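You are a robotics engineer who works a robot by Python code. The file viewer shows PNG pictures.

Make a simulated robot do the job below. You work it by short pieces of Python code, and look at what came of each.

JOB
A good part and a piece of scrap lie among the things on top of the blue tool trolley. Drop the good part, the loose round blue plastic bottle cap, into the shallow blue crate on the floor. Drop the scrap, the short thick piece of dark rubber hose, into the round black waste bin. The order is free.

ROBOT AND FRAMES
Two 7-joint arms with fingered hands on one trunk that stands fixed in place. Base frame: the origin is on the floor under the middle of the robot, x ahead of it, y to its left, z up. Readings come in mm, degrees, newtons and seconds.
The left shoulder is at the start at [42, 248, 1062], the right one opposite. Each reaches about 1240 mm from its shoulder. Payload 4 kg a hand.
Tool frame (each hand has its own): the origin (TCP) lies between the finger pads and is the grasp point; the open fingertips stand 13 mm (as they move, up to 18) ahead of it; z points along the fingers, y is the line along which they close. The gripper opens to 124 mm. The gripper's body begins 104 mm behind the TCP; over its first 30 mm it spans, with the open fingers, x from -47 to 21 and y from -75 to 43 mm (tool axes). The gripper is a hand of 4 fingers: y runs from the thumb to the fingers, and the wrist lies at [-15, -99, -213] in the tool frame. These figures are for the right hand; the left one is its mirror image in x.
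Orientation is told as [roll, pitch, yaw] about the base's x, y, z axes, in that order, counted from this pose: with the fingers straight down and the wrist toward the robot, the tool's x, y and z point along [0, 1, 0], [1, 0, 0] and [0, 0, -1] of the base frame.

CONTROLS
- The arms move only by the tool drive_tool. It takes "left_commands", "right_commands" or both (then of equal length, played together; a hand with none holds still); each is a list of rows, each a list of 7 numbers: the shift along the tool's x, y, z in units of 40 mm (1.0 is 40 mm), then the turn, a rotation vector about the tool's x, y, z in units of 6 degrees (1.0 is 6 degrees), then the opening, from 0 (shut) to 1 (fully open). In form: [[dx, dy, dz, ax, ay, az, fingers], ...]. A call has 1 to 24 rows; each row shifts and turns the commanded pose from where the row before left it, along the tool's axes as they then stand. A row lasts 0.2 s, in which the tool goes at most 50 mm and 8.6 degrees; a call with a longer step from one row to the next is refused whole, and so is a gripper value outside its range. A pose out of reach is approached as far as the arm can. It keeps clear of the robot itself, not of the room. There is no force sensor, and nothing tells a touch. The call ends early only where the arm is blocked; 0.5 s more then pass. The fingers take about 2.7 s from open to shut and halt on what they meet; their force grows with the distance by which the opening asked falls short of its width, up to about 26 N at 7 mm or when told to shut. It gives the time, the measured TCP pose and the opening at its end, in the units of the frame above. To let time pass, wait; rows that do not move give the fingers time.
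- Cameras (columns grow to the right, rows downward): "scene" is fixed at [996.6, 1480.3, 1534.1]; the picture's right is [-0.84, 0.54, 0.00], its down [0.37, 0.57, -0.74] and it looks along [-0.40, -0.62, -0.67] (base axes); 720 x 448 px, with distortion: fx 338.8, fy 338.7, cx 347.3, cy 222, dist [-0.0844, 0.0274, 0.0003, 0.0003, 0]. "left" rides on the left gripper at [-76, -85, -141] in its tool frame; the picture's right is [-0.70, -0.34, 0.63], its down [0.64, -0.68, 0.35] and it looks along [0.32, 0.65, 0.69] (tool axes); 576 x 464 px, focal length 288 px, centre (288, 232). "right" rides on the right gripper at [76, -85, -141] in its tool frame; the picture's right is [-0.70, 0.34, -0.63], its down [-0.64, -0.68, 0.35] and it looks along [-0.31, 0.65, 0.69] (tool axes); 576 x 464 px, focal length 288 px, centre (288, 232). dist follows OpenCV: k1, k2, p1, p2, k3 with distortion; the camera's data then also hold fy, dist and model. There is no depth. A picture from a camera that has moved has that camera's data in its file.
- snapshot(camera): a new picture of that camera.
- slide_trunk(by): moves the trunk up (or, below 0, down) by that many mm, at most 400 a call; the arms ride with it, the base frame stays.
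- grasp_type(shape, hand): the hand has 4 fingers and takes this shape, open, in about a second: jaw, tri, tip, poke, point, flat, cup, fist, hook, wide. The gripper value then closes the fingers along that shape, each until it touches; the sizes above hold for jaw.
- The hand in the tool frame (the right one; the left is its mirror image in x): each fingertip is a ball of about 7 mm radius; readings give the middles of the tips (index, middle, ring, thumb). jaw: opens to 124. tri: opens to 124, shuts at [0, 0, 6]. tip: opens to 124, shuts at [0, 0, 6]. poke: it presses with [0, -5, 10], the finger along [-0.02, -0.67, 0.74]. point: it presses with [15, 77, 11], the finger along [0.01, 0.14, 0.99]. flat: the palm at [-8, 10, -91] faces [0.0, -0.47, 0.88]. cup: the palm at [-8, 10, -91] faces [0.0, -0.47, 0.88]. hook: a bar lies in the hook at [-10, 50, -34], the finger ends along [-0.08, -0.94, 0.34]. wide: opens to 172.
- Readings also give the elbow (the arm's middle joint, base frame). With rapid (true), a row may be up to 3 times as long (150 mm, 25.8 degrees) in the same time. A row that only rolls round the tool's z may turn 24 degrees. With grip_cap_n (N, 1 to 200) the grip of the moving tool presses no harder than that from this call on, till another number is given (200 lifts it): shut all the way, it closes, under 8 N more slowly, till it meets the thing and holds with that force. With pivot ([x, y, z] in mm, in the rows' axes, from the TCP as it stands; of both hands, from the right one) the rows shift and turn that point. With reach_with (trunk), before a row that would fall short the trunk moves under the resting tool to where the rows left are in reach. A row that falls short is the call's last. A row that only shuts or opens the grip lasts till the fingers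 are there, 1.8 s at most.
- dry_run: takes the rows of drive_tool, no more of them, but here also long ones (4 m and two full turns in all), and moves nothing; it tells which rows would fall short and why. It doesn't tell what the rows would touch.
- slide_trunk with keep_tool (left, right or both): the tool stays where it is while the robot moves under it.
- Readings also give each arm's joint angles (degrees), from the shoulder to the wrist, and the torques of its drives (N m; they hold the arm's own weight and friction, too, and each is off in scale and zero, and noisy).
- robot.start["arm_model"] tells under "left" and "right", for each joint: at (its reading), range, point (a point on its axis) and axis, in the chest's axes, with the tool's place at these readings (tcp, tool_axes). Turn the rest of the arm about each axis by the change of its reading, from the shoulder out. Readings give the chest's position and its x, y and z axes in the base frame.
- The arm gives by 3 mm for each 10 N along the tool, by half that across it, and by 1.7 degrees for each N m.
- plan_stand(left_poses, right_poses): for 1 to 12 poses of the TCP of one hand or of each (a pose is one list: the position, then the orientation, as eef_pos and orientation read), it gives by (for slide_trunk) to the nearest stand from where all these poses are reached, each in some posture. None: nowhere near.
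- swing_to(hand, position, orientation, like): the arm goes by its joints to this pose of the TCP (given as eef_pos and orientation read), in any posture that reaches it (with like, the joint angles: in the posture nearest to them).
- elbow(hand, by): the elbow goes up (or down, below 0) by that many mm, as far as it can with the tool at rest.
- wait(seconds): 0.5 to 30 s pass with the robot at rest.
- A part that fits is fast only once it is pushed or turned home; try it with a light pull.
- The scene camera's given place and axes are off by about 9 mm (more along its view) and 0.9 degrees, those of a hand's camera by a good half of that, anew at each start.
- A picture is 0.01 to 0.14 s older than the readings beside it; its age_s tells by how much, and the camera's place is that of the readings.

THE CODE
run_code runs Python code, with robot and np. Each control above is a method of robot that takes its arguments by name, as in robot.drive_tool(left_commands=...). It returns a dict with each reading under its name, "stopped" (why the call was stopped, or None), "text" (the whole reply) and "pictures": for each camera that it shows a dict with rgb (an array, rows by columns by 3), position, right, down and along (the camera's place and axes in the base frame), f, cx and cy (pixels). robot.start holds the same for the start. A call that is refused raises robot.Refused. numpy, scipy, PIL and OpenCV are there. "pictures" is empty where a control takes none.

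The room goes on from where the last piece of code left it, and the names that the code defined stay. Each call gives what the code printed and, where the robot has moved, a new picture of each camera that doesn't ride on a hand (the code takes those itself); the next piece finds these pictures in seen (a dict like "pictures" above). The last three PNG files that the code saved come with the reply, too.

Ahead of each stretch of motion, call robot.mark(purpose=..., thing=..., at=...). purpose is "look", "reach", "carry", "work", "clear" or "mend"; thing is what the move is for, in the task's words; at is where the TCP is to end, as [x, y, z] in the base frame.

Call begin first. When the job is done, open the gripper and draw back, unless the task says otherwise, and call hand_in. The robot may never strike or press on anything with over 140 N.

Request:
begin()

```text
The code runs in /workdir/runs/start0.
time_s: 0.0
left_eef_pos: [455.9, 511.5, 1110.0]
left_orientation: [0.0, 0.2, 0.1]
left_opening: 123.7
left_shape: jaw
left_fingertips: [[-7.9, 68.7, 4.6], [9.1, 68.7, 4.8], [26.1, 69.8, 0.3], [-0.6, -69.0, 0.3]]
left_joint angles: [17.2, 82.3, 36.5, 129.8, 89.4, -100.1, 35.5]
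left_joint torques: [14.63, 32.62, 12.7, -4.89, -0.68, 0.41, 0.3]
left_elbow: [76.9, 763.8, 1016.8]
right_eef_pos: [770.7, 84.3, 1152.5]
right_orientation: [-0.1, 0.1, 0.0]
right_opening: 124.0
right_shape: jaw
right_fingertips: [[7.7, 68.7, 5.0], [-9.6, 68.7, 5.4], [-26.0, 70.1, 0.8], [-0.3, -68.7, 1.0]]
right_joint angles: [110.9, 16.2, -70.6, 89.4, -114.5, 100.5, -113.1]
right_joint torques: [32.2, -2.59, 12.89, -2.35, -0.93, -0.32, -0.07]
right_elbow: [535.4, -361.8, 1179.4]
trunk travel left (down, up): [-225.0, 253.0]
chest position: [6.4, 3.7, 1065.2]
chest axes: [[0.9875, -0.0002, -0.1574], [-0.0004, 1.0, -0.0037], [0.1574, 0.0037, 0.9875]]
at 0 s; pictures: scene
```

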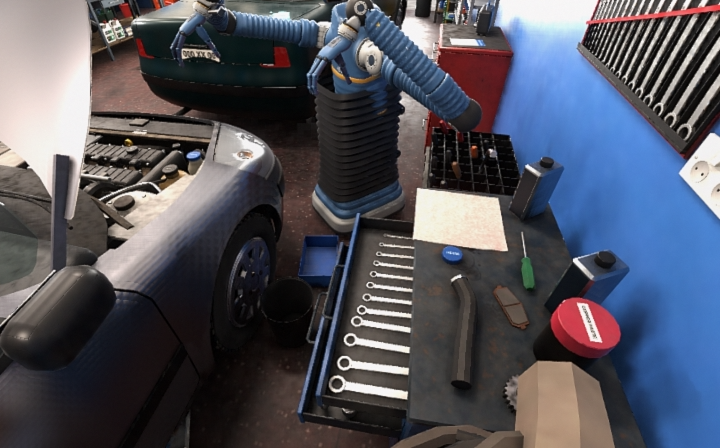

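```python
from PIL import Image
import cv2, json
st=robot.start
print({k:v for k,v in st.items() if k not in('pictures','text')})
P={}
for c in ['scene','left','right']:
    r=robot.snapshot(camera=c)
    p=r['pictures'][c]; P[c]=p
    print(c,{k:v for k,v in p.items() if k!='rgb'})
im=Image.fromarray(P['scene']['rgb'])
im.crop((240,150,640,448)).resize((1600,1192),Image.LANCZOS).save('s.png')
Image.fromarray(P['left']['rgb']).resize((1152,928),Image.LANCZOS).save('l.png')
Image.fromarray(P['right']['rgb']).resize((1152,928),Image.LANCZOS).save('r.png')
```

```text
{'stopped': None, 'time_s': 0.0, 'left_eef_pos': [455.9, 511.5, 1110.0], 'left_orientation': [0.0, 0.2, 0.1], 'left_opening': 123.7, 'left_shape': 'jaw', 'left_fingertips': [[-7.9, 68.7, 4.6], [9.1, 68.7, 4.8], [26.1, 69.8, 0.3], [-0.6, -69.0, 0.3]], 'left_joint angles': [17.2, 82.3, 36.5, 129.8, 89.4, -100.1, 35.5], 'left_joint torques': [14.63, 32.62, 12.7, -4.89, -0.68, 0.41, 0.3], 'left_elbow': [76.9, 763.8, 1016.8], 'right_eef_pos': [770.7, 84.3, 1152.5], 'right_orientation': [-0.1, 0.1, 0.0], 'right_opening': 124.0, 'right_shape': 'jaw', 'right_fingertips': [[7.7, 68.7, 5.0], [-9.6, 68.7, 5.4], [-26.0, 70.1, 0.8], [-0.3, -68.7, 1.0]], 'right_joint angles': [110.9, 16.2, -70.6, 89.4, -114.5, 100.5, -113.1], 'right_joint torques': [32.2, -2.59, 12.89, -2.35, -0.93, -0.32, -0.07], 'right_elbow': [535.4, -361.8, 1179.4], 'trunk travel left (down, up)': [-225.0, 253.0], 'chest position': [6.4, 3.7, 1065.2], 'chest axes': [[0.9875, -0.0002, -0.1574], [-0.0004, 1.0, -0.0037], [0.1574, 0.0037, 0.9875]], 'arm_model': {'left': {'at': [17.17, 82.26, 36.47, 129.82, 89.39, -100.11, 35.49], 'range': [[-66.0, 170.0], [-23.0, 147.0], [-147.0, 147.0], [2.0, 144.0], [-164.0, 164.0], [-115.0, 115.0], [-172.0, 172.0]], 'point':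 [[34.9, 158.8, 2.0], [34.8, 244.1, 2.4], [41.0, 398.8, -17.1], [77.1, 762.4, -33.2], [157.8, 703.7, 89.1], [297.6, 515.9, 316.6], [337.3, 516.2, 278.5]], 'axis': [[0.0006, -1.0, -0.0037], [0.9541, -0.0005, 0.2995], [-0.0397, -0.9914, 0.1248], [0.8059, -0.1056, -0.5826], [-0.4282, 0.5755, -0.6968], [-0.4003, -0.8121, -0.4247], [-0.7224, -0.0055, 0.6915]], 'slides': [False, False, False, False, False, False, False], 'tcp': [429.7, 502.3, 122.0], 'tool_axes': [[-0.0014, 1.0, 0.0064], [0.987, 0.0004, 0.1608], [0.1608, 0.0066, -0.987]]}, 'right': {'at': [110.94, 16.16, -70.64, 89.4, -114.51, 100.52, -113.12], 'range': [[-66.0, 170.0], [-23.0, 147.0], [-147.0, 147.0], [2.0, 144.0], [-164.0, 164.0], [-115.0, 115.0], [-172.0, 172.0]], 'point': [[35.1, -166.7, 0.8], [35.1, -252.0, 0.5], [174.8, -295.6, 54.6], [505.4, -364.1, 195.5], [558.6, -236.1, 271.1], [602.3, 58.2, 405.3], [642.0, 58.5, 367.2]], 'axis': [[0.0006, -1.0, -0.0037], [0.3616, 0.0036, -0.9323], [0.8956, -0.2791, 0.3463], [-0.427, -0.3217, 0.8451], [0.1339, 0.9018, 0.4109], [-0.6366, 0.3961, -0.6617], [0.7223, 0.0054, -0.6916]], 'slides': [False, False, False, False, False, False, False], 'tcp': [734.3, 74.6, 210.8], 'tool_axes': [[-0.0014, 1.0, 0.0064], [0.987, 0.0003, 0.1606], [0.1606, 0.0065, -0.987]]}}}
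scene {'position': array([ 996.6, 1480.3, 1534.1]), 'right': array([-0.8393,  0.5437,  0.    ]), 'down': array([ 0.3663,  0.5654, -0.7391]), 'along': array([-0.4018, -0.6203, -0.6736]), 'f': 338.8, 'cx': 347.3, 'cy': 222.0, 'fy': 338.7, 'dist': array([-0.0844,  0.0274,  0.0003,  0.0003,  0.    ]), 'model': 'radial', 'age_s': 0.054}
left {'position': array([ 371.2,  434.6, 1252.1]), 'right': array([-0.337 , -0.6971, -0.6329]), 'down': array([-0.6833,  0.6435, -0.345 ]), 'along': array([ 0.6477,  0.3162, -0.6932]), 'f': 288.4, 'cx': 288.0, 'cy': 232.0, 'age_s': 0.03}
right {'position': array([ 686. ,  160.2, 1292.4]), 'right': array([ 0.3367, -0.6965,  0.6336]), 'down': array([-0.6826, -0.6441, -0.3453]), 'along': array([ 0.6486, -0.3163, -0.6923]), 'f': 288.4, 'cx': 288.0, 'cy': 232.0, 'age_s': 0.025}
at 0 s; pictures: s.png, l.png, r.png
```

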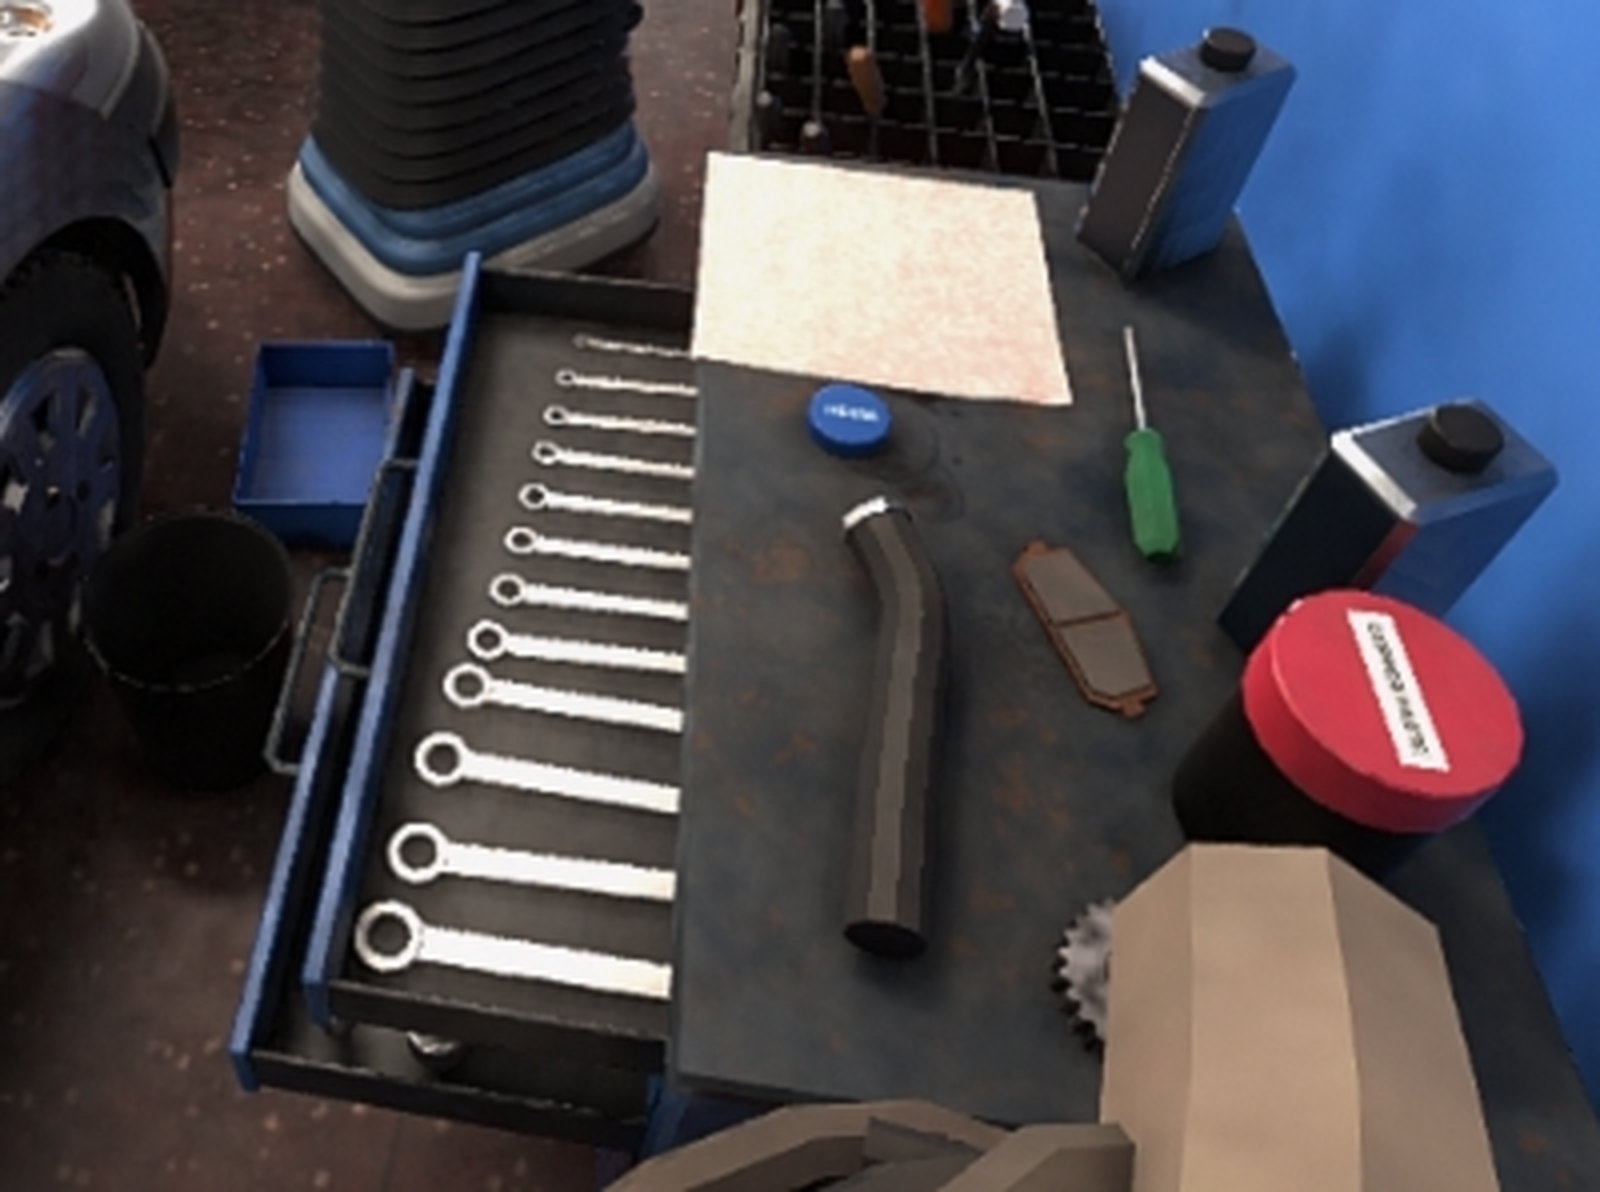

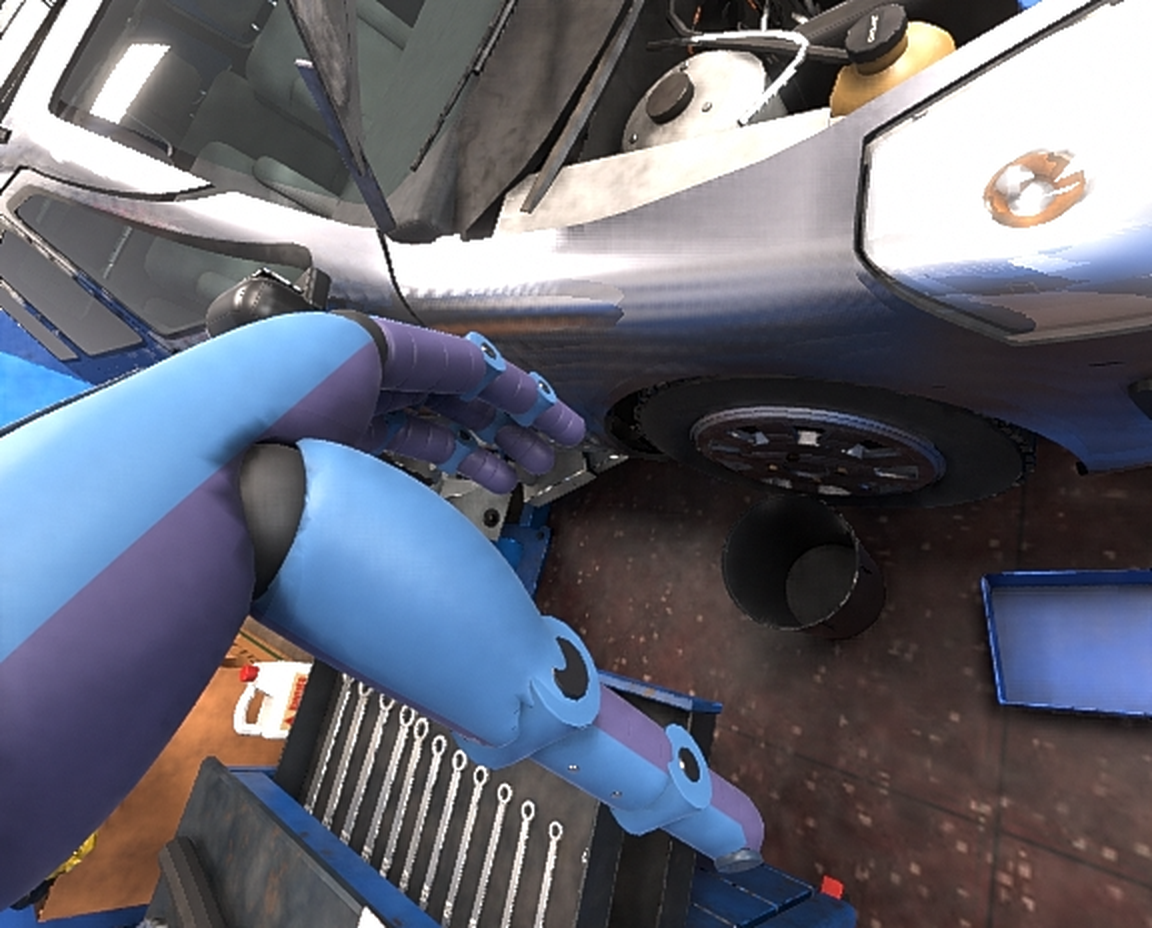

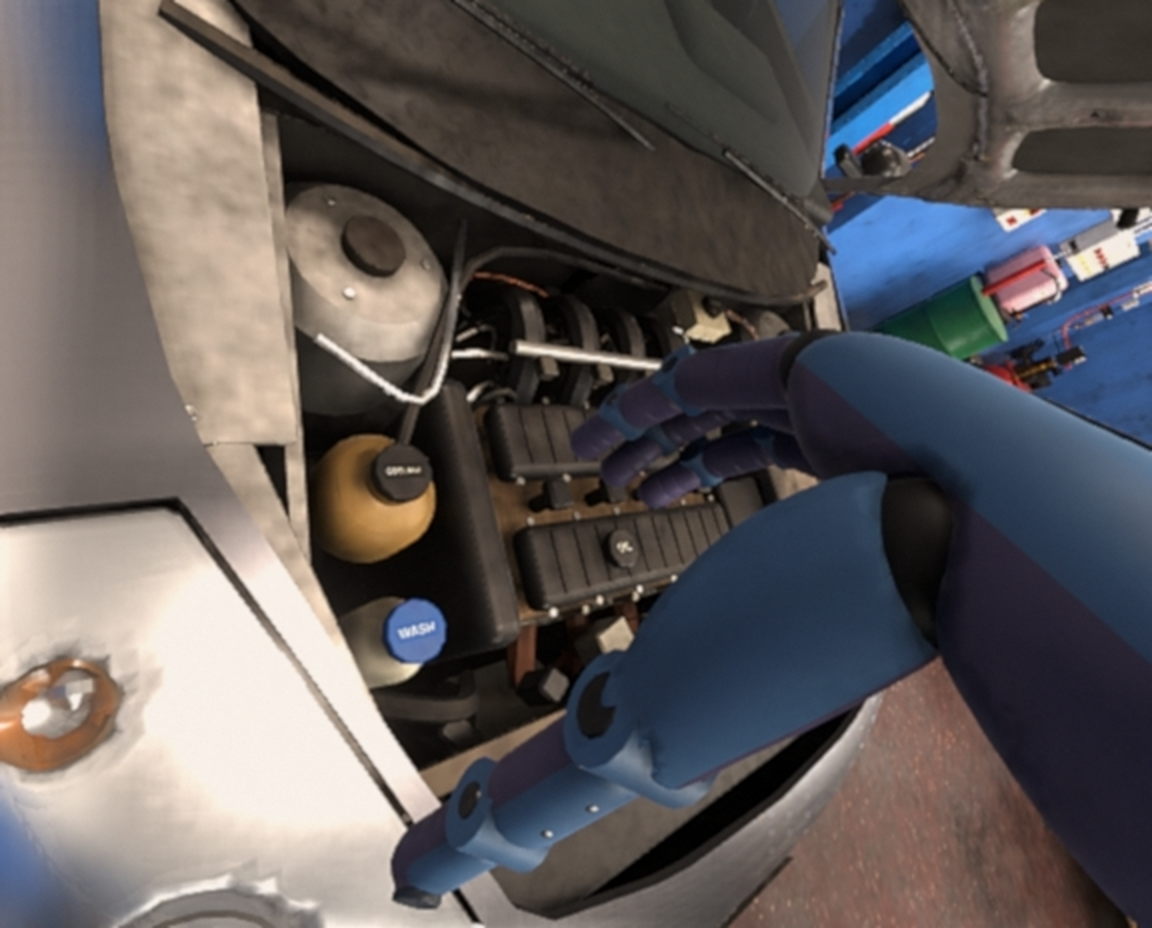

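```python
from scipy.spatial.transform import Rotation as Rot
def ray(p,u,v):
    if 'dist' in p:
        K=np.array([[p['f'],0,p['cx']],[0,p.get('fy',p['f']),p['cy']],[0,0,1]])
        x,y=cv2.undistortPoints(np.array([[[u,v]]],float),K,np.array(p['dist']))[0,0]
    else:
        x,y=(u-p['cx'])/p['f'],(v-p['cy'])/p['f']
    d=x*np.array(p['right'])+y*np.array(p['down'])+np.array(p['along'])
    return np.array(p['position'],float),d/np.linalg.norm(d)
def onz(p,u,v,z):
    o,d=ray(p,u,v); return o+d*(z-o[2])/d[2]
def proj(p,X):
    X=np.atleast_2d(np.array(X,float))-p['position']
    c=np.stack([X@p['right'],X@p['down'],X@p['along']],1)
    x=c[:,0]/c[:,2];y=c[:,1]/c[:,2]
    if 'dist' in p:
        k1,k2,p1,p2,k3=p['dist'];r2=x*x+y*y;s=1+k1*r2+k2*r2*r2+k3*r2**3
        x,y=x*s+2*p1*x*y+p2*(r2+2*x*x),y*s+p1*(r2+2*y*y)+2*p2*x*y
    return np.stack([p['f']*x+p['cx'],p.get('fy',p['f'])*y+p['cy']],1)
def tri(*obs):
    A=np.zeros((3,3));b=np.zeros(3);rs=[]
    for p,u,v in obs:
        o,d=ray(p,u,v);M=np.eye(3)-np.outer(d,d);A+=M;b+=M@o;rs.append((o,M))
    X=np.linalg.solve(A,b)
    return X.round(1),[round(float(np.linalg.norm(M@(X-o))),1) for o,M in rs]
def crop(p,box,s,name,gamma=1.0,grid=10):
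    from PIL import ImageDraw
    a=p['rgb'].astype(float)/255
    a=(a**gamma*255).astype(np.uint8)
    im=Image.fromarray(a).crop(box).resize(((box[2]-box[0])*s,(box[3]-box[1])*s),Image.BICUBIC)
    d=ImageDraw.Draw(im)
    for x in range((box[0]//grid+1)*grid,box[2],grid):
        X=(x-box[0]+.5)*s; d.line([(X,0),(X,8)],fill=(255,255,0)); d.text((X-8,10),str(x),fill=(255,255,0))
    for y in range((box[1]//grid+1)*grid,box[3],grid):
        Y=(y-box[1]+.5)*s; d.line([(0,Y),(8,Y)],fill=(255,255,0)); d.text((10,Y-5),str(y),fill=(255,255,0))
    im.save(name); return im
crop(P['scene'],(240,210,400,360),7,'a.png',0.55)
crop(P['left'],(340,220,576,400),6,'b.png',0.6)
crop(P['left'],(40,300,380,464),4,'c.png',0.6)
```

```text
at 0 s; pictures: a.png, b.png, c.png
```

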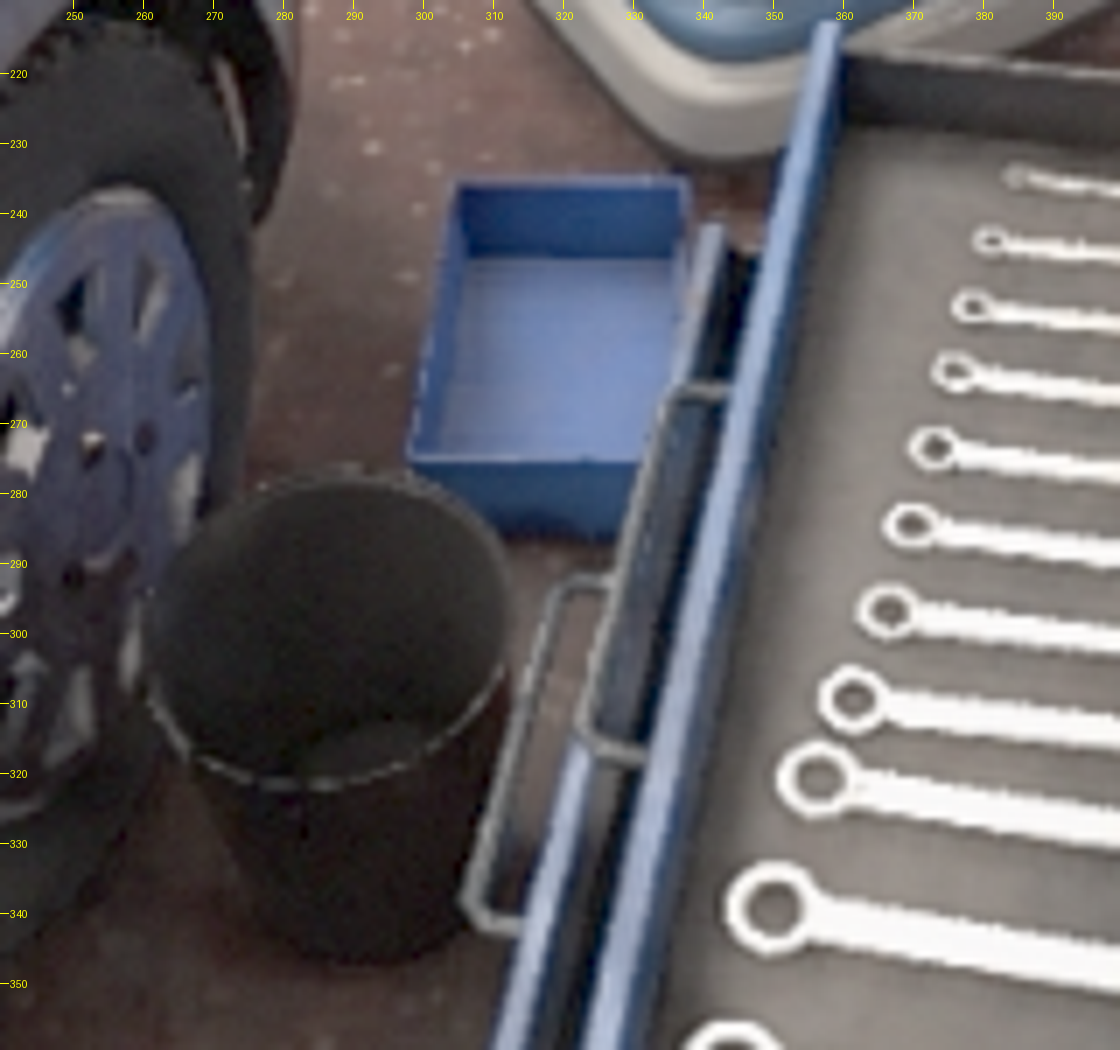

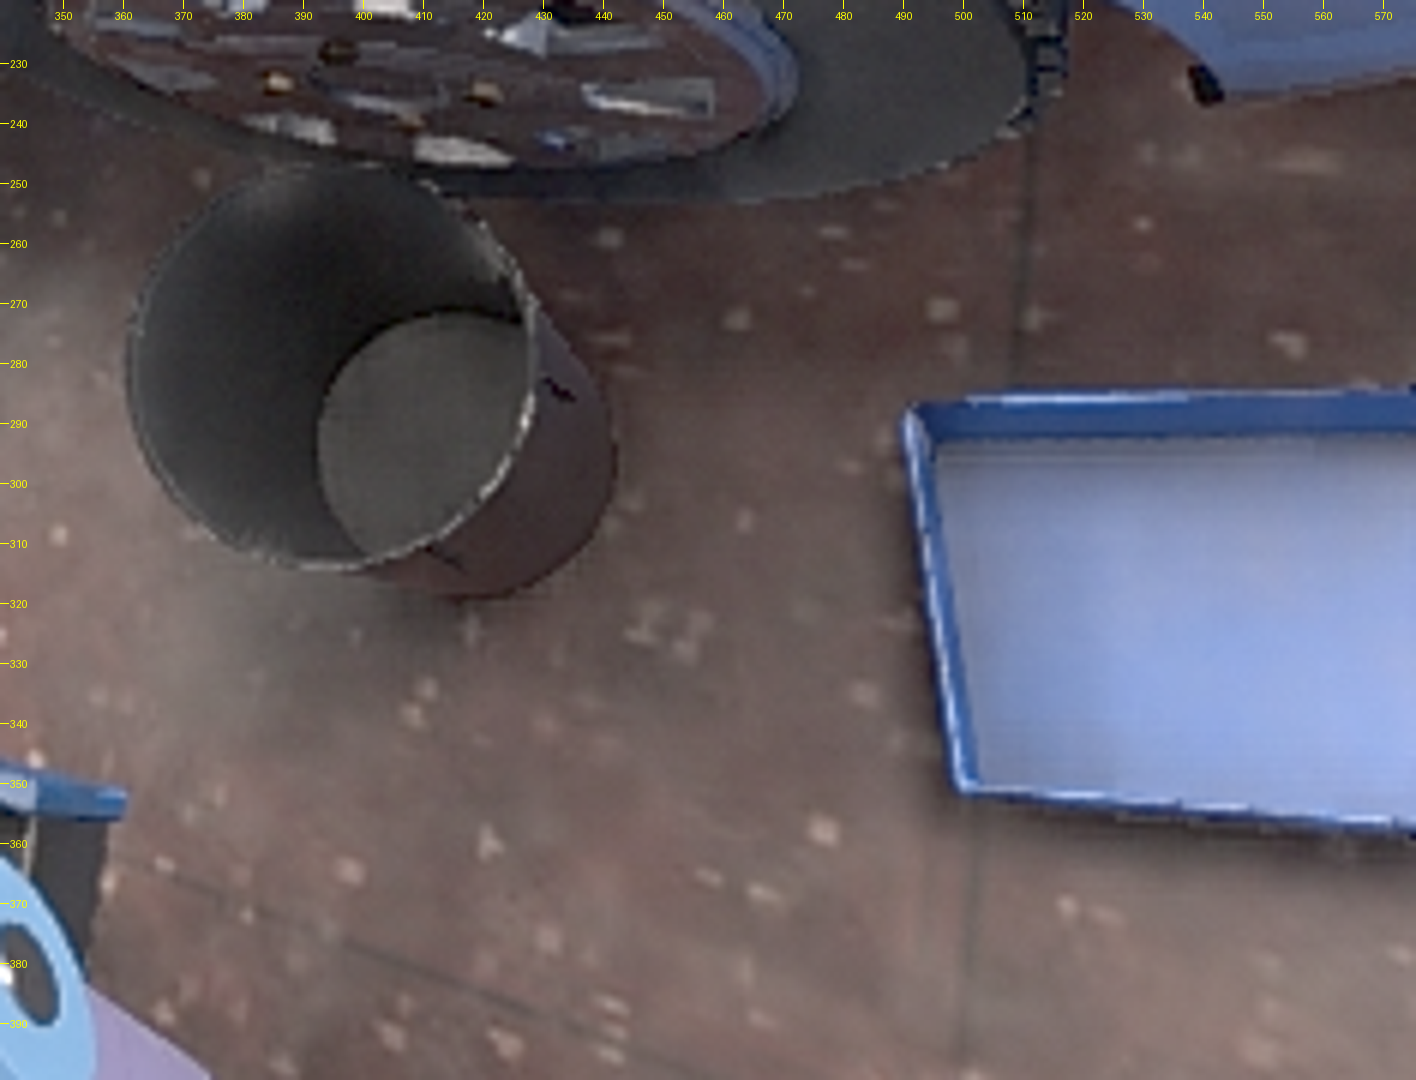

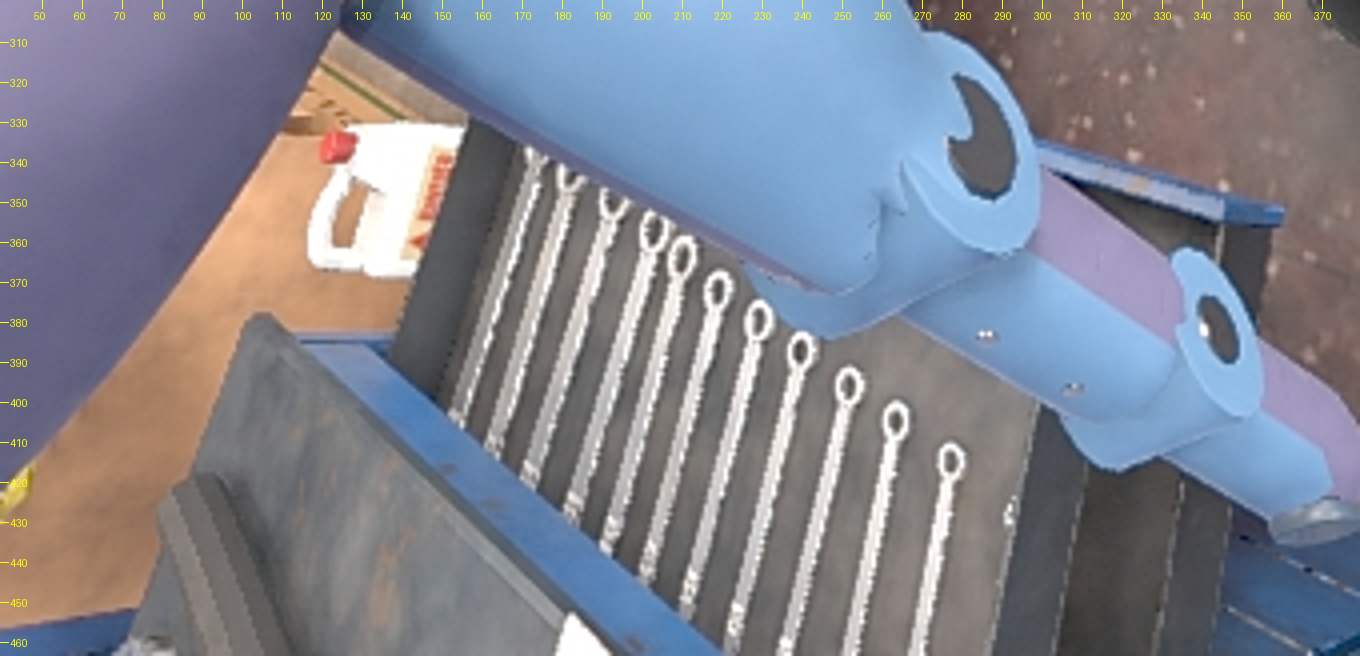

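```python
S=P['scene'];L=P['left']
crop(S,(395,230,515,430),6,'a.png',0.7)
print('bin rim ctr',tri((S,286,299.5),(L,394.5,280.5)))
print('crate c1',tri((S,298,275),(L,491,287.5)))
print('trolley corner',tri((S,407,420),(L,104,377)))
print('paper corner',tri((S,413,239),(L,182,453)))
print('hose end',tri((S,461,384),(L,87,423)))
print('wrench2',tri((S,381,244),(L,277,414.5)))
print('wrench3',tri((S,378.3,253.2),(L,263.3,404.3)))
print('wrench4',tri((S,375.7,262.6),(L,251.5,395.7)))
print('wrench5',tri((S,373,273.5),(L,239.7,387.2)))
print('drawer corner top',tri((S,357.5,213),(L,345,351)))
print('drawer corner 2',tri((S,341.5,242),(L,360,352)))
```

```text
bin rim ctr (array([761.6, 603.3, 288.4]), [10.3, 10.3])
crate c1 (array([616.4, 395.6, 144.4]), [13.3, 13.3])
trolley corner (array([ 805.1, 1365.7,  858.9]), [10.9, 10.9])
paper corner (array([ 494.9, 1018.8,  863. ]), [13.1, 13.1])
hose end (array([ 690.3, 1379.1,  888.6]), [11.8, 11.8])
wrench2 (array([494.9, 885.2, 729.2]), [13.4, 13.4])
wrench3 (array([526.6, 913.2, 729.5]), [13.1, 13.1])
wrench4 (array([556.5, 940.2, 729.3]), [12.8, 12.8])
wrench5 (array([588.7, 970.2, 728.9]), [12.8, 12.8])
drawer corner top (array([497.5, 698.7, 733.8]), [42.9, 42.9])
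drawer corner 2 (array([538.5, 706. , 612.2]), [14.5, 14.5])
at 0 s; pictures: a.png
```

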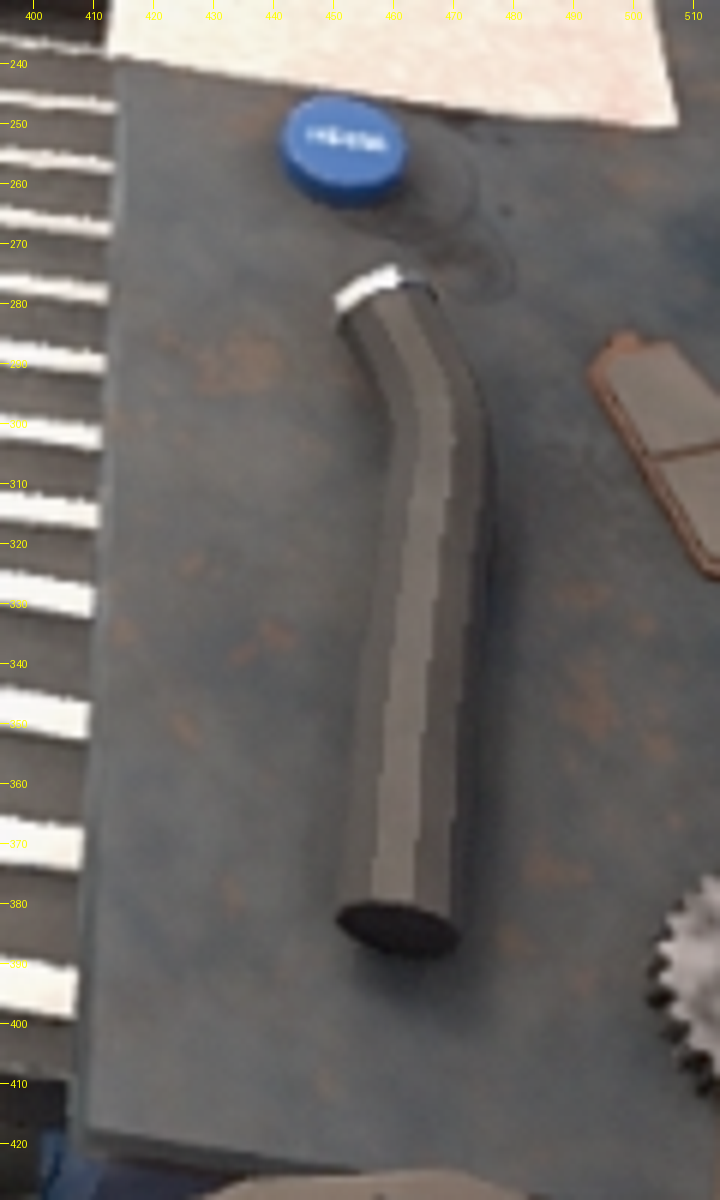

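```python
R0=np.array([[0,1,0],[1,0,0],[0,0,-1]],float).T
def Rm(o): return Rot.from_euler('xyz',o,degrees=True).as_matrix()@R0
def ori(R): return Rot.from_matrix(R@R0.T).as_euler('xyz',degrees=True)
def tips(r,h): 
    return np.array(r[h+'_eef_pos'])+np.array(r[h+'_fingertips'])@Rm(r[h+'_orientation']).T
for h in ['left','right']:
    T=tips(st,h);print(h,T.round(1),proj(S,T).round(1),proj(P[h],T).round(1))
for n,(u,v,z) in dict(cap=(452,252.5,875),hose0=(458,279,878),hose1=(467,303,878),hose2=(461,384,878),pad=(510,305,865),scr=(527,270,870),oil=(604,258,1060),oilb=(548,305,860),jar=(586,323,980),edge0=(417,189,860),edge1=(407,420,860),back=(550,202,860)).items():
    print(n,onz(S,u,v,z).round())
crop(S,(160,0,240,80),12,'a.png',0.7,5)
crop(S,(290,20,370,110),12,'b.png',0.7,5)
```

```text
left [[ 524.6  503.7 1105.2]
 [ 524.6  520.7 1105. ]
 [ 525.7  537.7 1109.5]
 [ 386.9  510.8 1109.9]] [[305.7  96.2]
 [308.2  98. ]
 [310.3  98.4]
 [342.8  86.8]] [[279.1 219.5]
 [264.5 233.7]
 [246.1 244.5]
 [356.6 421.7]]
right [[ 839.4   92.  1147.4]
 [ 839.4   74.7 1147. ]
 [ 840.8   58.3 1151.6]
 [ 702.    84.  1151.6]] [[175.6  68.6]
 [174.7  67.5]
 [173.   65.1]
 [212.   59.6]] [[297.5 218.1]
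 [312.2 232.7]
 [330.5 242.8]
 [220.8 421.7]]
cap [ 436. 1125.  875.]
hose0 [ 490. 1197.  878.]
hose1 [ 524. 1259.  878.]
hose2 [ 673. 1382.  878.]
pad [ 434. 1316.  865.]
scr [ 312. 1274.  870.]
oil [ 353. 1400. 1060.]
oilb [ 352. 1367.  860.]
jar [ 442. 1453.  980.]
edge0 [312. 849. 860.]
edge1 [ 796. 1371.  860.]
back [ -12. 1137.  860.]
at 0 s; pictures: a.png, b.png
```

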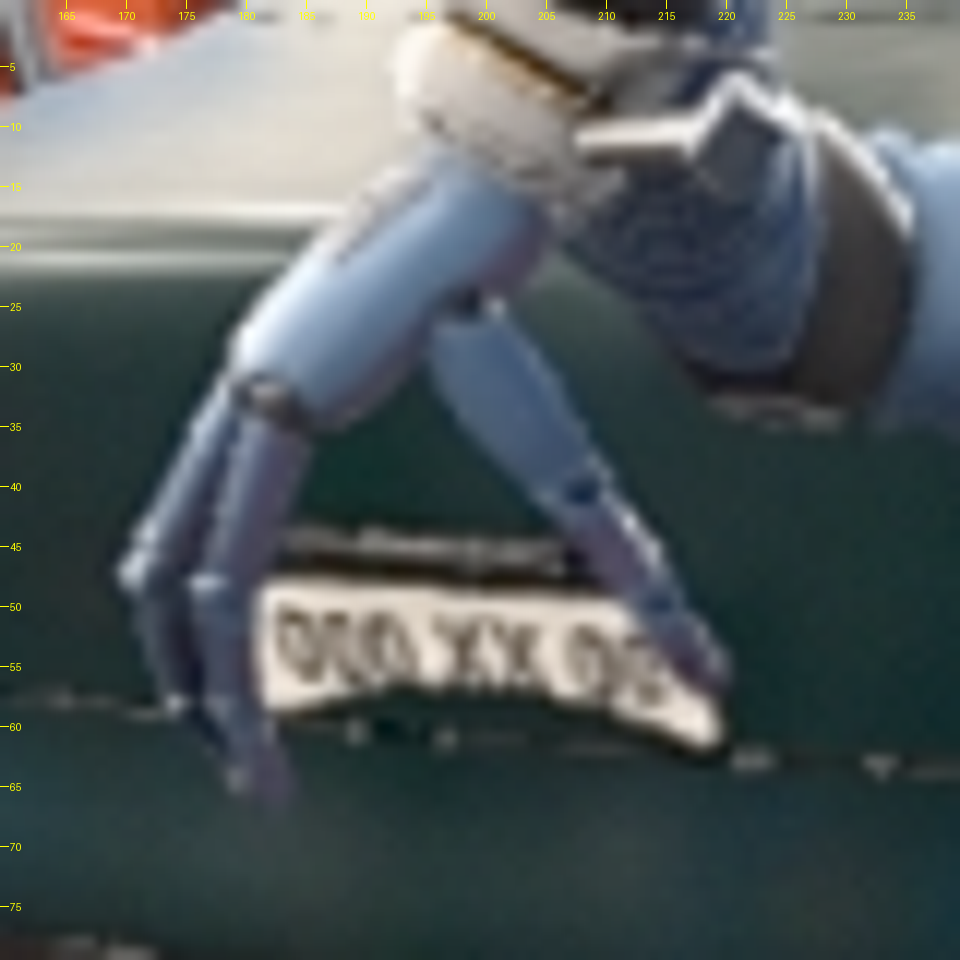

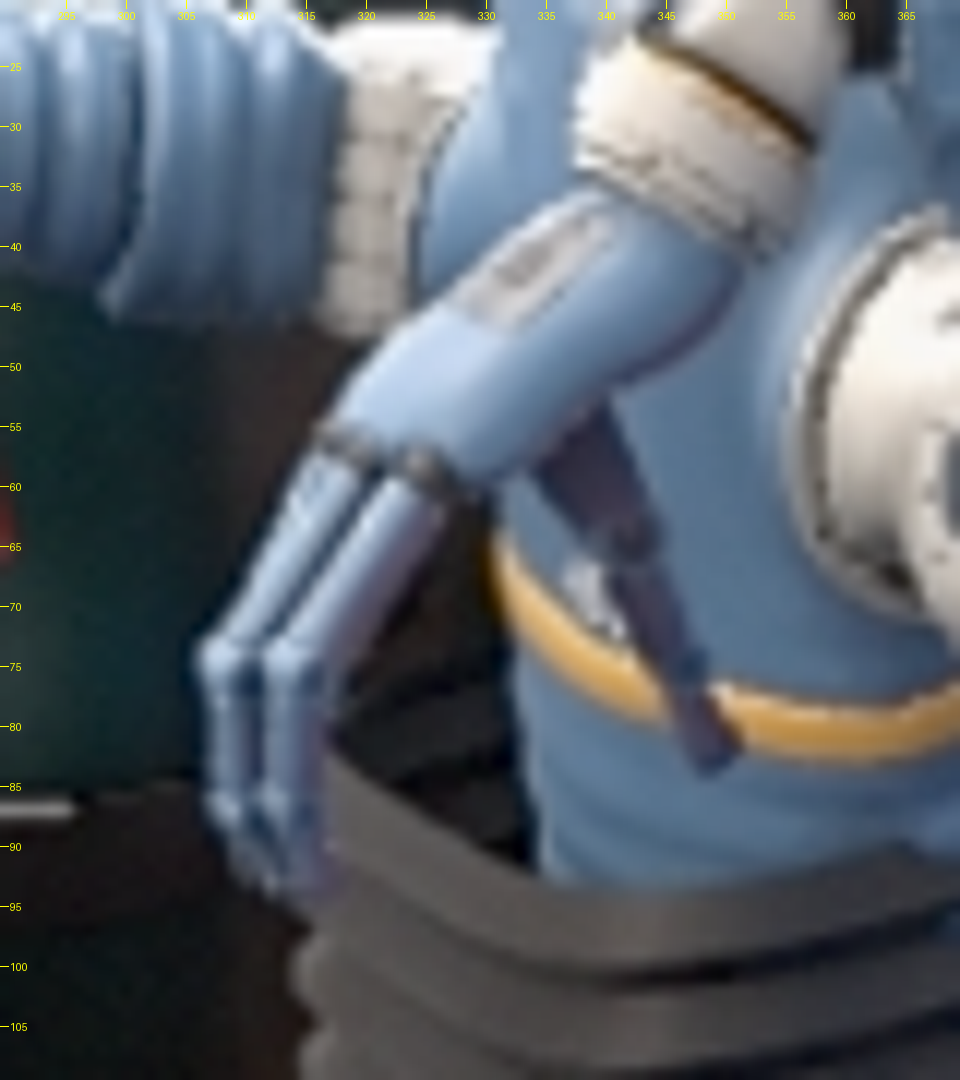

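```python
from scipy.optimize import least_squares
crop(L,(225,180,315,260),12,'a.png',0.8,5)
crop(L,(320,370,400,450),12,'b.png',0.8,5)
def corr(p,c):
    q=dict(p);B=np.stack([p['right'],p['down'],p['along']],1)
    B2=B@Rot.from_rotvec(np.radians(c[3:6])).as_matrix()
    q['position']=np.array(p['position'])+B@c[:3]
    q['right'],q['down'],q['along']=B2.T
    return q
```

```text
at 0 s; pictures: a.png, b.png
```

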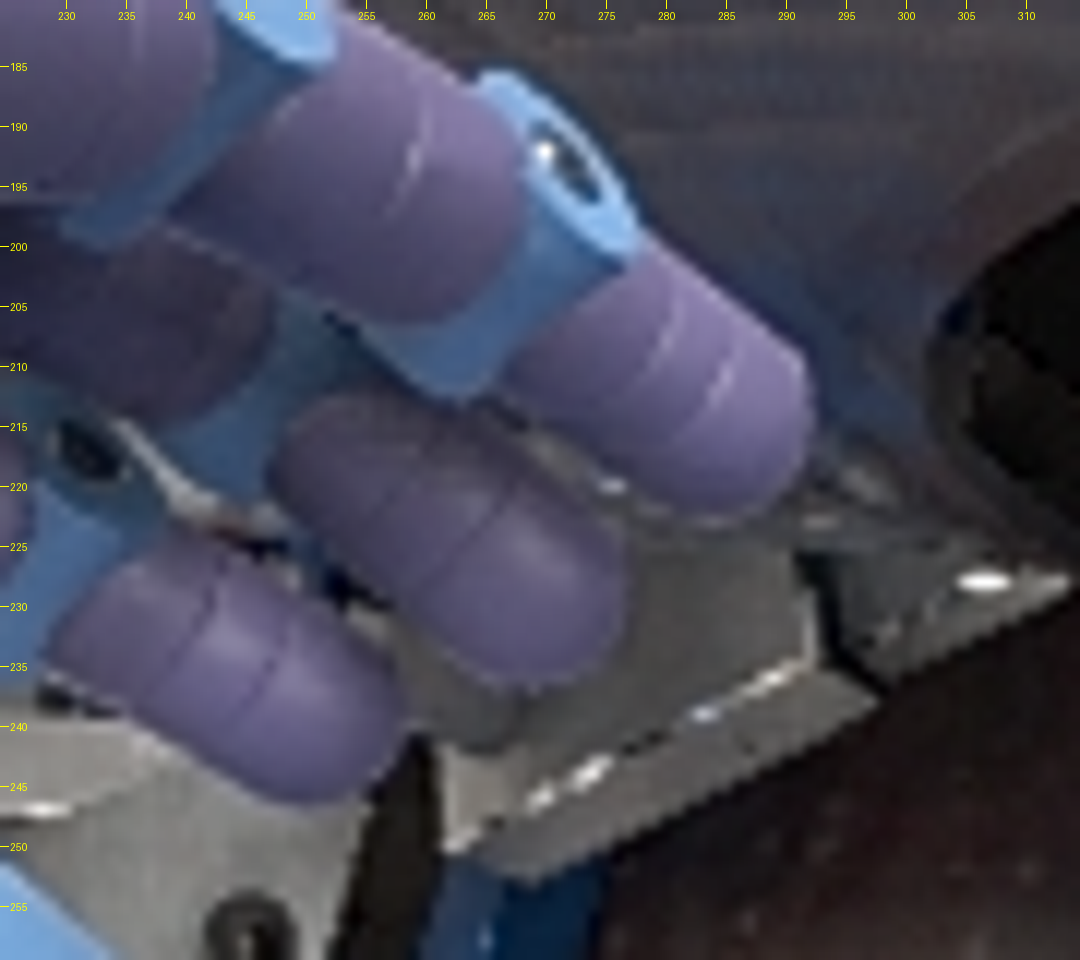

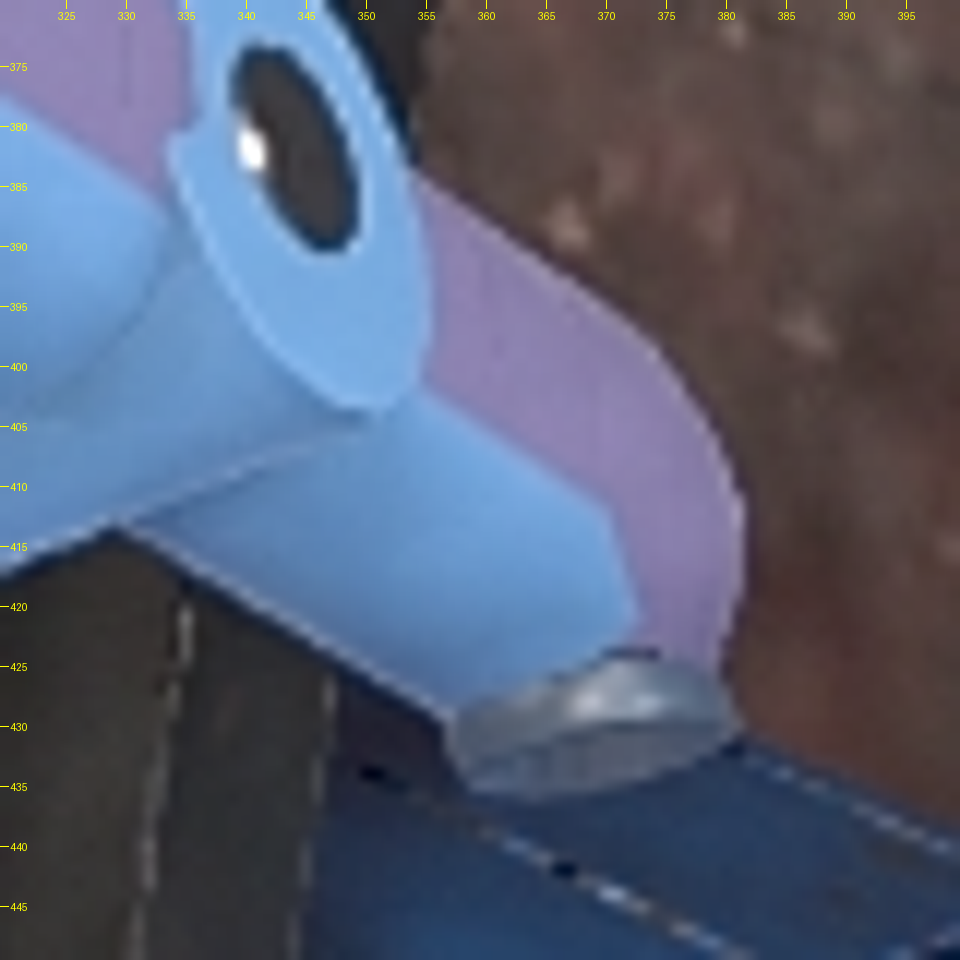

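```python
TL=tips(st,'left');TR=tips(st,'right')
known=[('S',TL[3],(348.5,81.3),1),('S',TL[2],(315.5,93.3),1),('S',TR[3],(218.3,55.3),1),('S',TR[0],(182,64.3),1),
       ('L',TL[0],(283.3,213.8),1.5),('L',TL[1],(268,228.2),1.5),('L',TL[2],(249.7,238),1.5),('L',TL[3],(366,416),3)]
pairs=[((286,299.5),(394.5,280.5)),((298,275),(491,287.5)),((407,420),(104,377)),((413,239),(182,453)),((381,244),(277,414.5)),((378.3,253.2),(263.3,404.3)),((375.7,262.6),(251.5,395.7)),((373,273.5),(239.7,387.2)),((369.7,284.4),(229.2,379.2)),((366.3,297),(219,371.7)),((361.3,309.5),(210,363.3)),((341.5,242),(360,352))]
X0=np.array([tri((S,*a),(L,*b))[0] for a,b in pairs])
def res(x):
    s=corr(S,x[:6]);l=corr(L,x[6:12]);X=x[12:].reshape(-1,3)
    r=[x[:3]/np.array([5,5,9]),x[3:6]/0.6,x[6:9]/3.5,x[9:12]/0.35]
    for c,Q,uv,sg in known: r.append((proj(s if c=='S' else l,Q)[0]-uv)/sg)
    for (a,b),Q in zip(pairs,X): r+= [(proj(s,Q)[0]-a)/0.8,(proj(l,Q)[0]-b)/0.8]
    r.append(np.array([X[2,2]-X[3,2]])/3); r.append((X[4:11,2]-X[4:11,2].mean())/2)
    return np.concatenate(r)
sol=least_squares(res,np.r_[np.zeros(12),X0.ravel()]);cS=sol.x[:6];cL=sol.x[6:12]
print(cS.round(2),cL.round(2),sol.cost);print(sol.x[12:].reshape(-1,3).round());print(res(sol.x)[12:28].round(1))
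S2=corr(S,cS);L2=corr(L,cL)
```

```text
[-3.92  3.89 -0.61 -0.6  -0.78 -0.08] [-2.75  3.5   1.74 -0.24 -0.14 -0.2 ] 6.095814269021436
[[ 779.  608.  267.]
 [ 635.  394.  113.]
 [ 810. 1372.  855.]
 [ 503. 1022.  856.]
 [ 505.  890.  721.]
 [ 537.  918.  721.]
 [ 566.  946.  721.]
 [ 599.  976.  721.]
 [ 631. 1005.  722.]
 [ 664. 1036.  722.]
 [ 700. 1063.  722.]
 [ 552.  711.  598.]]
[ 0.1  0.5  0.7  0.1 -0.5 -0.3 -0.3 -0.1  0.  -0.1  0.4 -0.1  0.1  0.6
 -0.9 -0.3]
at 0 s; pictures: none, as the robot has not moved
```

```python
ZT=855
for n,(u,v,z) in dict(cap=(452,252.7,ZT+15),capl=(441.3,253,ZT+15),capr=(462.5,254,ZT+15),hose0=(458,280,ZT+17),hose1=(467.3,303,ZT+17),hose1l=(459.3,303,ZT+17),hose1r=(475.7,303,ZT+17),hose2=(461,384.3,ZT+17),h2l=(450.5,382,ZT+17),h2r=(471,386.5,ZT+17),pad0=(493,290,ZT+8),pad1=(520,328,ZT+8),scr=(527,270,ZT+12),oil=(604,258,1060),oilb=(545,305,ZT),jar=(586,323,980),jarb=(533,348,ZT),gear=(503,390,ZT+20),can1=(510,209,ZT),can1b=(523,220,ZT),edge0=(417,189,ZT),edge1=(407,420,ZT),back=(550,202,ZT),
   cr0=(298,275,113),cr1=(304.7,235.3,113),cr2=(337.5,235,113),crb=(305.7,246.3,5),crb2=(335,246.5,5),dr0=(357.5,213,780),dr1=(317,395,780),dr2=(341.5,242,598),dr3=(300,412,598),hd=(306,338,570),hd2=(319,293,570),binb=(291,347,0)).items():
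    print(n,onz(S2,u,v,z).round())
print('crate L',onz(L2,491,287.5,113).round(),onz(L2,500,351,113).round(),onz(L2,575,284.5,113).round(),onz(L2,575,357,113).round())
for uv in [(361,280),(428.5,280),(395,246.7),(394,314.3)]: print('rim',onz(L2,*uv,267).round())
for uv in [(392.5,295),(442.3,297),(415,271.5),(418,319)]: print('bot',onz(L2,*uv,0).round())
for uv in [(261,302),(312,297),(288,277),(283,321.7)]: print('rimS',onz(S2,*uv,267).round())
print('hose end L',tri((S2,461,384.3),(L2,87,423)))
```

```text
cap [ 459. 1126.  870.]
capl [ 483. 1111.  870.]
capr [ 439. 1144.  870.]
hose0 [ 512. 1199.  872.]
hose1 [ 542. 1258.  872.]
hose1l [ 557. 1248.  872.]
hose1r [ 526. 1269.  872.]
hose2 [ 688. 1382.  872.]
h2l [ 702. 1368.  872.]
h2r [ 675. 1396.  872.]
pad0 [ 456. 1264.  863.]
pad1 [ 486. 1367.  863.]
scr [ 337. 1272.  867.]
oil [ 380. 1398. 1060.]
oilb [ 379. 1360.  855.]
jar [ 463. 1450.  980.]
jarb [ 496. 1412.  855.]
gear [ 631. 1435.  875.]
can1 [ 162. 1087.  855.]
can1b [ 171. 1141.  855.]
edge0 [341. 853. 855.]
edge1 [ 810. 1372.  855.]
back [  22. 1135.  855.]
cr0 [636. 393. 113.]
cr1 [470. 148. 113.]
cr2 [306. 250. 113.]
crb [468. 135.   5.]
crb2 [317. 234.   5.]
dr0 [523. 776. 780.]
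dr1 [ 919. 1218.  780.]
dr2 [550. 711. 598.]
dr3 [ 957. 1168.  598.]
hd [842. 977. 570.]
hd2 [727. 852. 570.]
binb [831. 682.   0.]
crate L [634. 394. 113.] [474. 501. 113.] [526. 227. 113.] [384. 364. 113.]
rim [854. 710. 267.]
rim [714. 520. 267.]
rim [878. 537. 267.]
rim [685. 676. 267.]
bot [841. 699.   0.]
bot [723. 542.   0.]
bot [868. 563.   0.]
bot [704. 669.   0.]
rimS [882. 559. 267.]
rimS [678. 656. 267.]
rimS [721. 496. 267.]
rimS [840. 700. 267.]
hose end L (array([ 694.5, 1383.9,  883.7]), [0.7, 0.7])
at 0 s; pictures: none, as the robot has not moved
```

```python
AM=st['arm_model']['left']
def fk(q,chest=None):
    cp,ca=chest if chest is not None else (st['chest position'],st['chest axes'])
    C=np.array(ca).T;R=np.eye(3);t=np.zeros(3);pts=[]
    for i in range(7):
        p=np.array(AM['point'][i]);a=np.array(AM['axis'][i]);a=a/np.linalg.norm(a)
        pts.append(R@p+t)
        Ri=Rot.from_rotvec(a*np.radians(q[i]-AM['at'][i])).as_matrix()
        t=R@(p-Ri@p)+t;R=R@Ri
    tcp=R@np.array(AM['tcp'])+t;Rt=R@np.array(AM['tool_axes']).T
    return np.array(cp)+C@tcp,C@Rt,np.array(cp)+np.array(pts)@C.T
p,R,pts=fk(st['left_joint angles']);print(p,ori(R),pts.round())
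print(np.linalg.norm(np.diff(pts,axis=0),axis=1))
def Rz(yaw,lean=0,pitch=0):
    # yaw: azimuth of tool y; lean: about tool y (fingers toward -x); pitch: about tool x (fingers toward +y)
    return Rm([0,0,yaw])@Rot.from_euler('y',-lean,degrees=True).as_matrix()@Rot.from_euler('x',-pitch,degrees=True).as_matrix()
print(Rz(130,30).round(2))
def rowto(p0,R0_,p1,R1,g):
    return list(R0_.T@(np.array(p1)-p0)/40)+list(Rot.from_matrix(R0_.T@R1).as_rotvec(degrees=True)/6)+[g]
p0=np.array(st['left_eef_pos']);Rs=Rm(st['left_orientation'])
r=robot.dry_run(left_commands=[rowto(p0,Rs,[459,1126,960],Rz(60),0.7)])
print(r)
for yaw in (130,-50):
  for lean in (0,15,30,45):
    Rg=Rz(yaw,lean if yaw>0 else -lean)
    r=robot.plan_stand(left_poses=[[570,1282,875]+list(ori(Rg))]);print(yaw,lean,r['text'])
```

```text
[ 449.70448078  506.45084571 1116.84173332] [ 0.1736953  -0.25683128  0.06678105] [[  41.  163. 1061.]
 [  41.  248. 1061.]
 [  44.  402. 1040.]
 [  77.  766. 1018.]
 [ 176.  708. 1126.]
 [ 350.  521. 1330.]
 [ 383.  521. 1286.]]
[ 85.30158169 156.04859633 365.74440606 157.84355138 326.44670805
  55.02366162]
[[-0.66 -0.64  0.38]
 [-0.56  0.77  0.32]
 [-0.5   0.   -0.87]]
{'stopped': None, 'text': 'every row is in reach\nleft fingertips at the last pose, as now bent (base frame): [[500.0, 1180.0, 958.0], [485.0, 1188.0, 958.0], [471.0, 1198.0, 963.0], [424.0, 1064.0, 962.0]]', 'every row is in reach': '', 'left fingertips at the last pose, as now bent (base frame)': [[500.0, 1180.0, 958.0], [485.0, 1188.0, 958.0], [471.0, 1198.0, 963.0], [424.0, 1064.0, 962.0]], 'pictures': {}}
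130 0 by: None
130 15 by: None
130 30 by: None
130 45 by: None
-50 0 by: None
-50 15 by: None
-50 30 by: None
-50 45 by: None
at 0 s; pictures: scene
```

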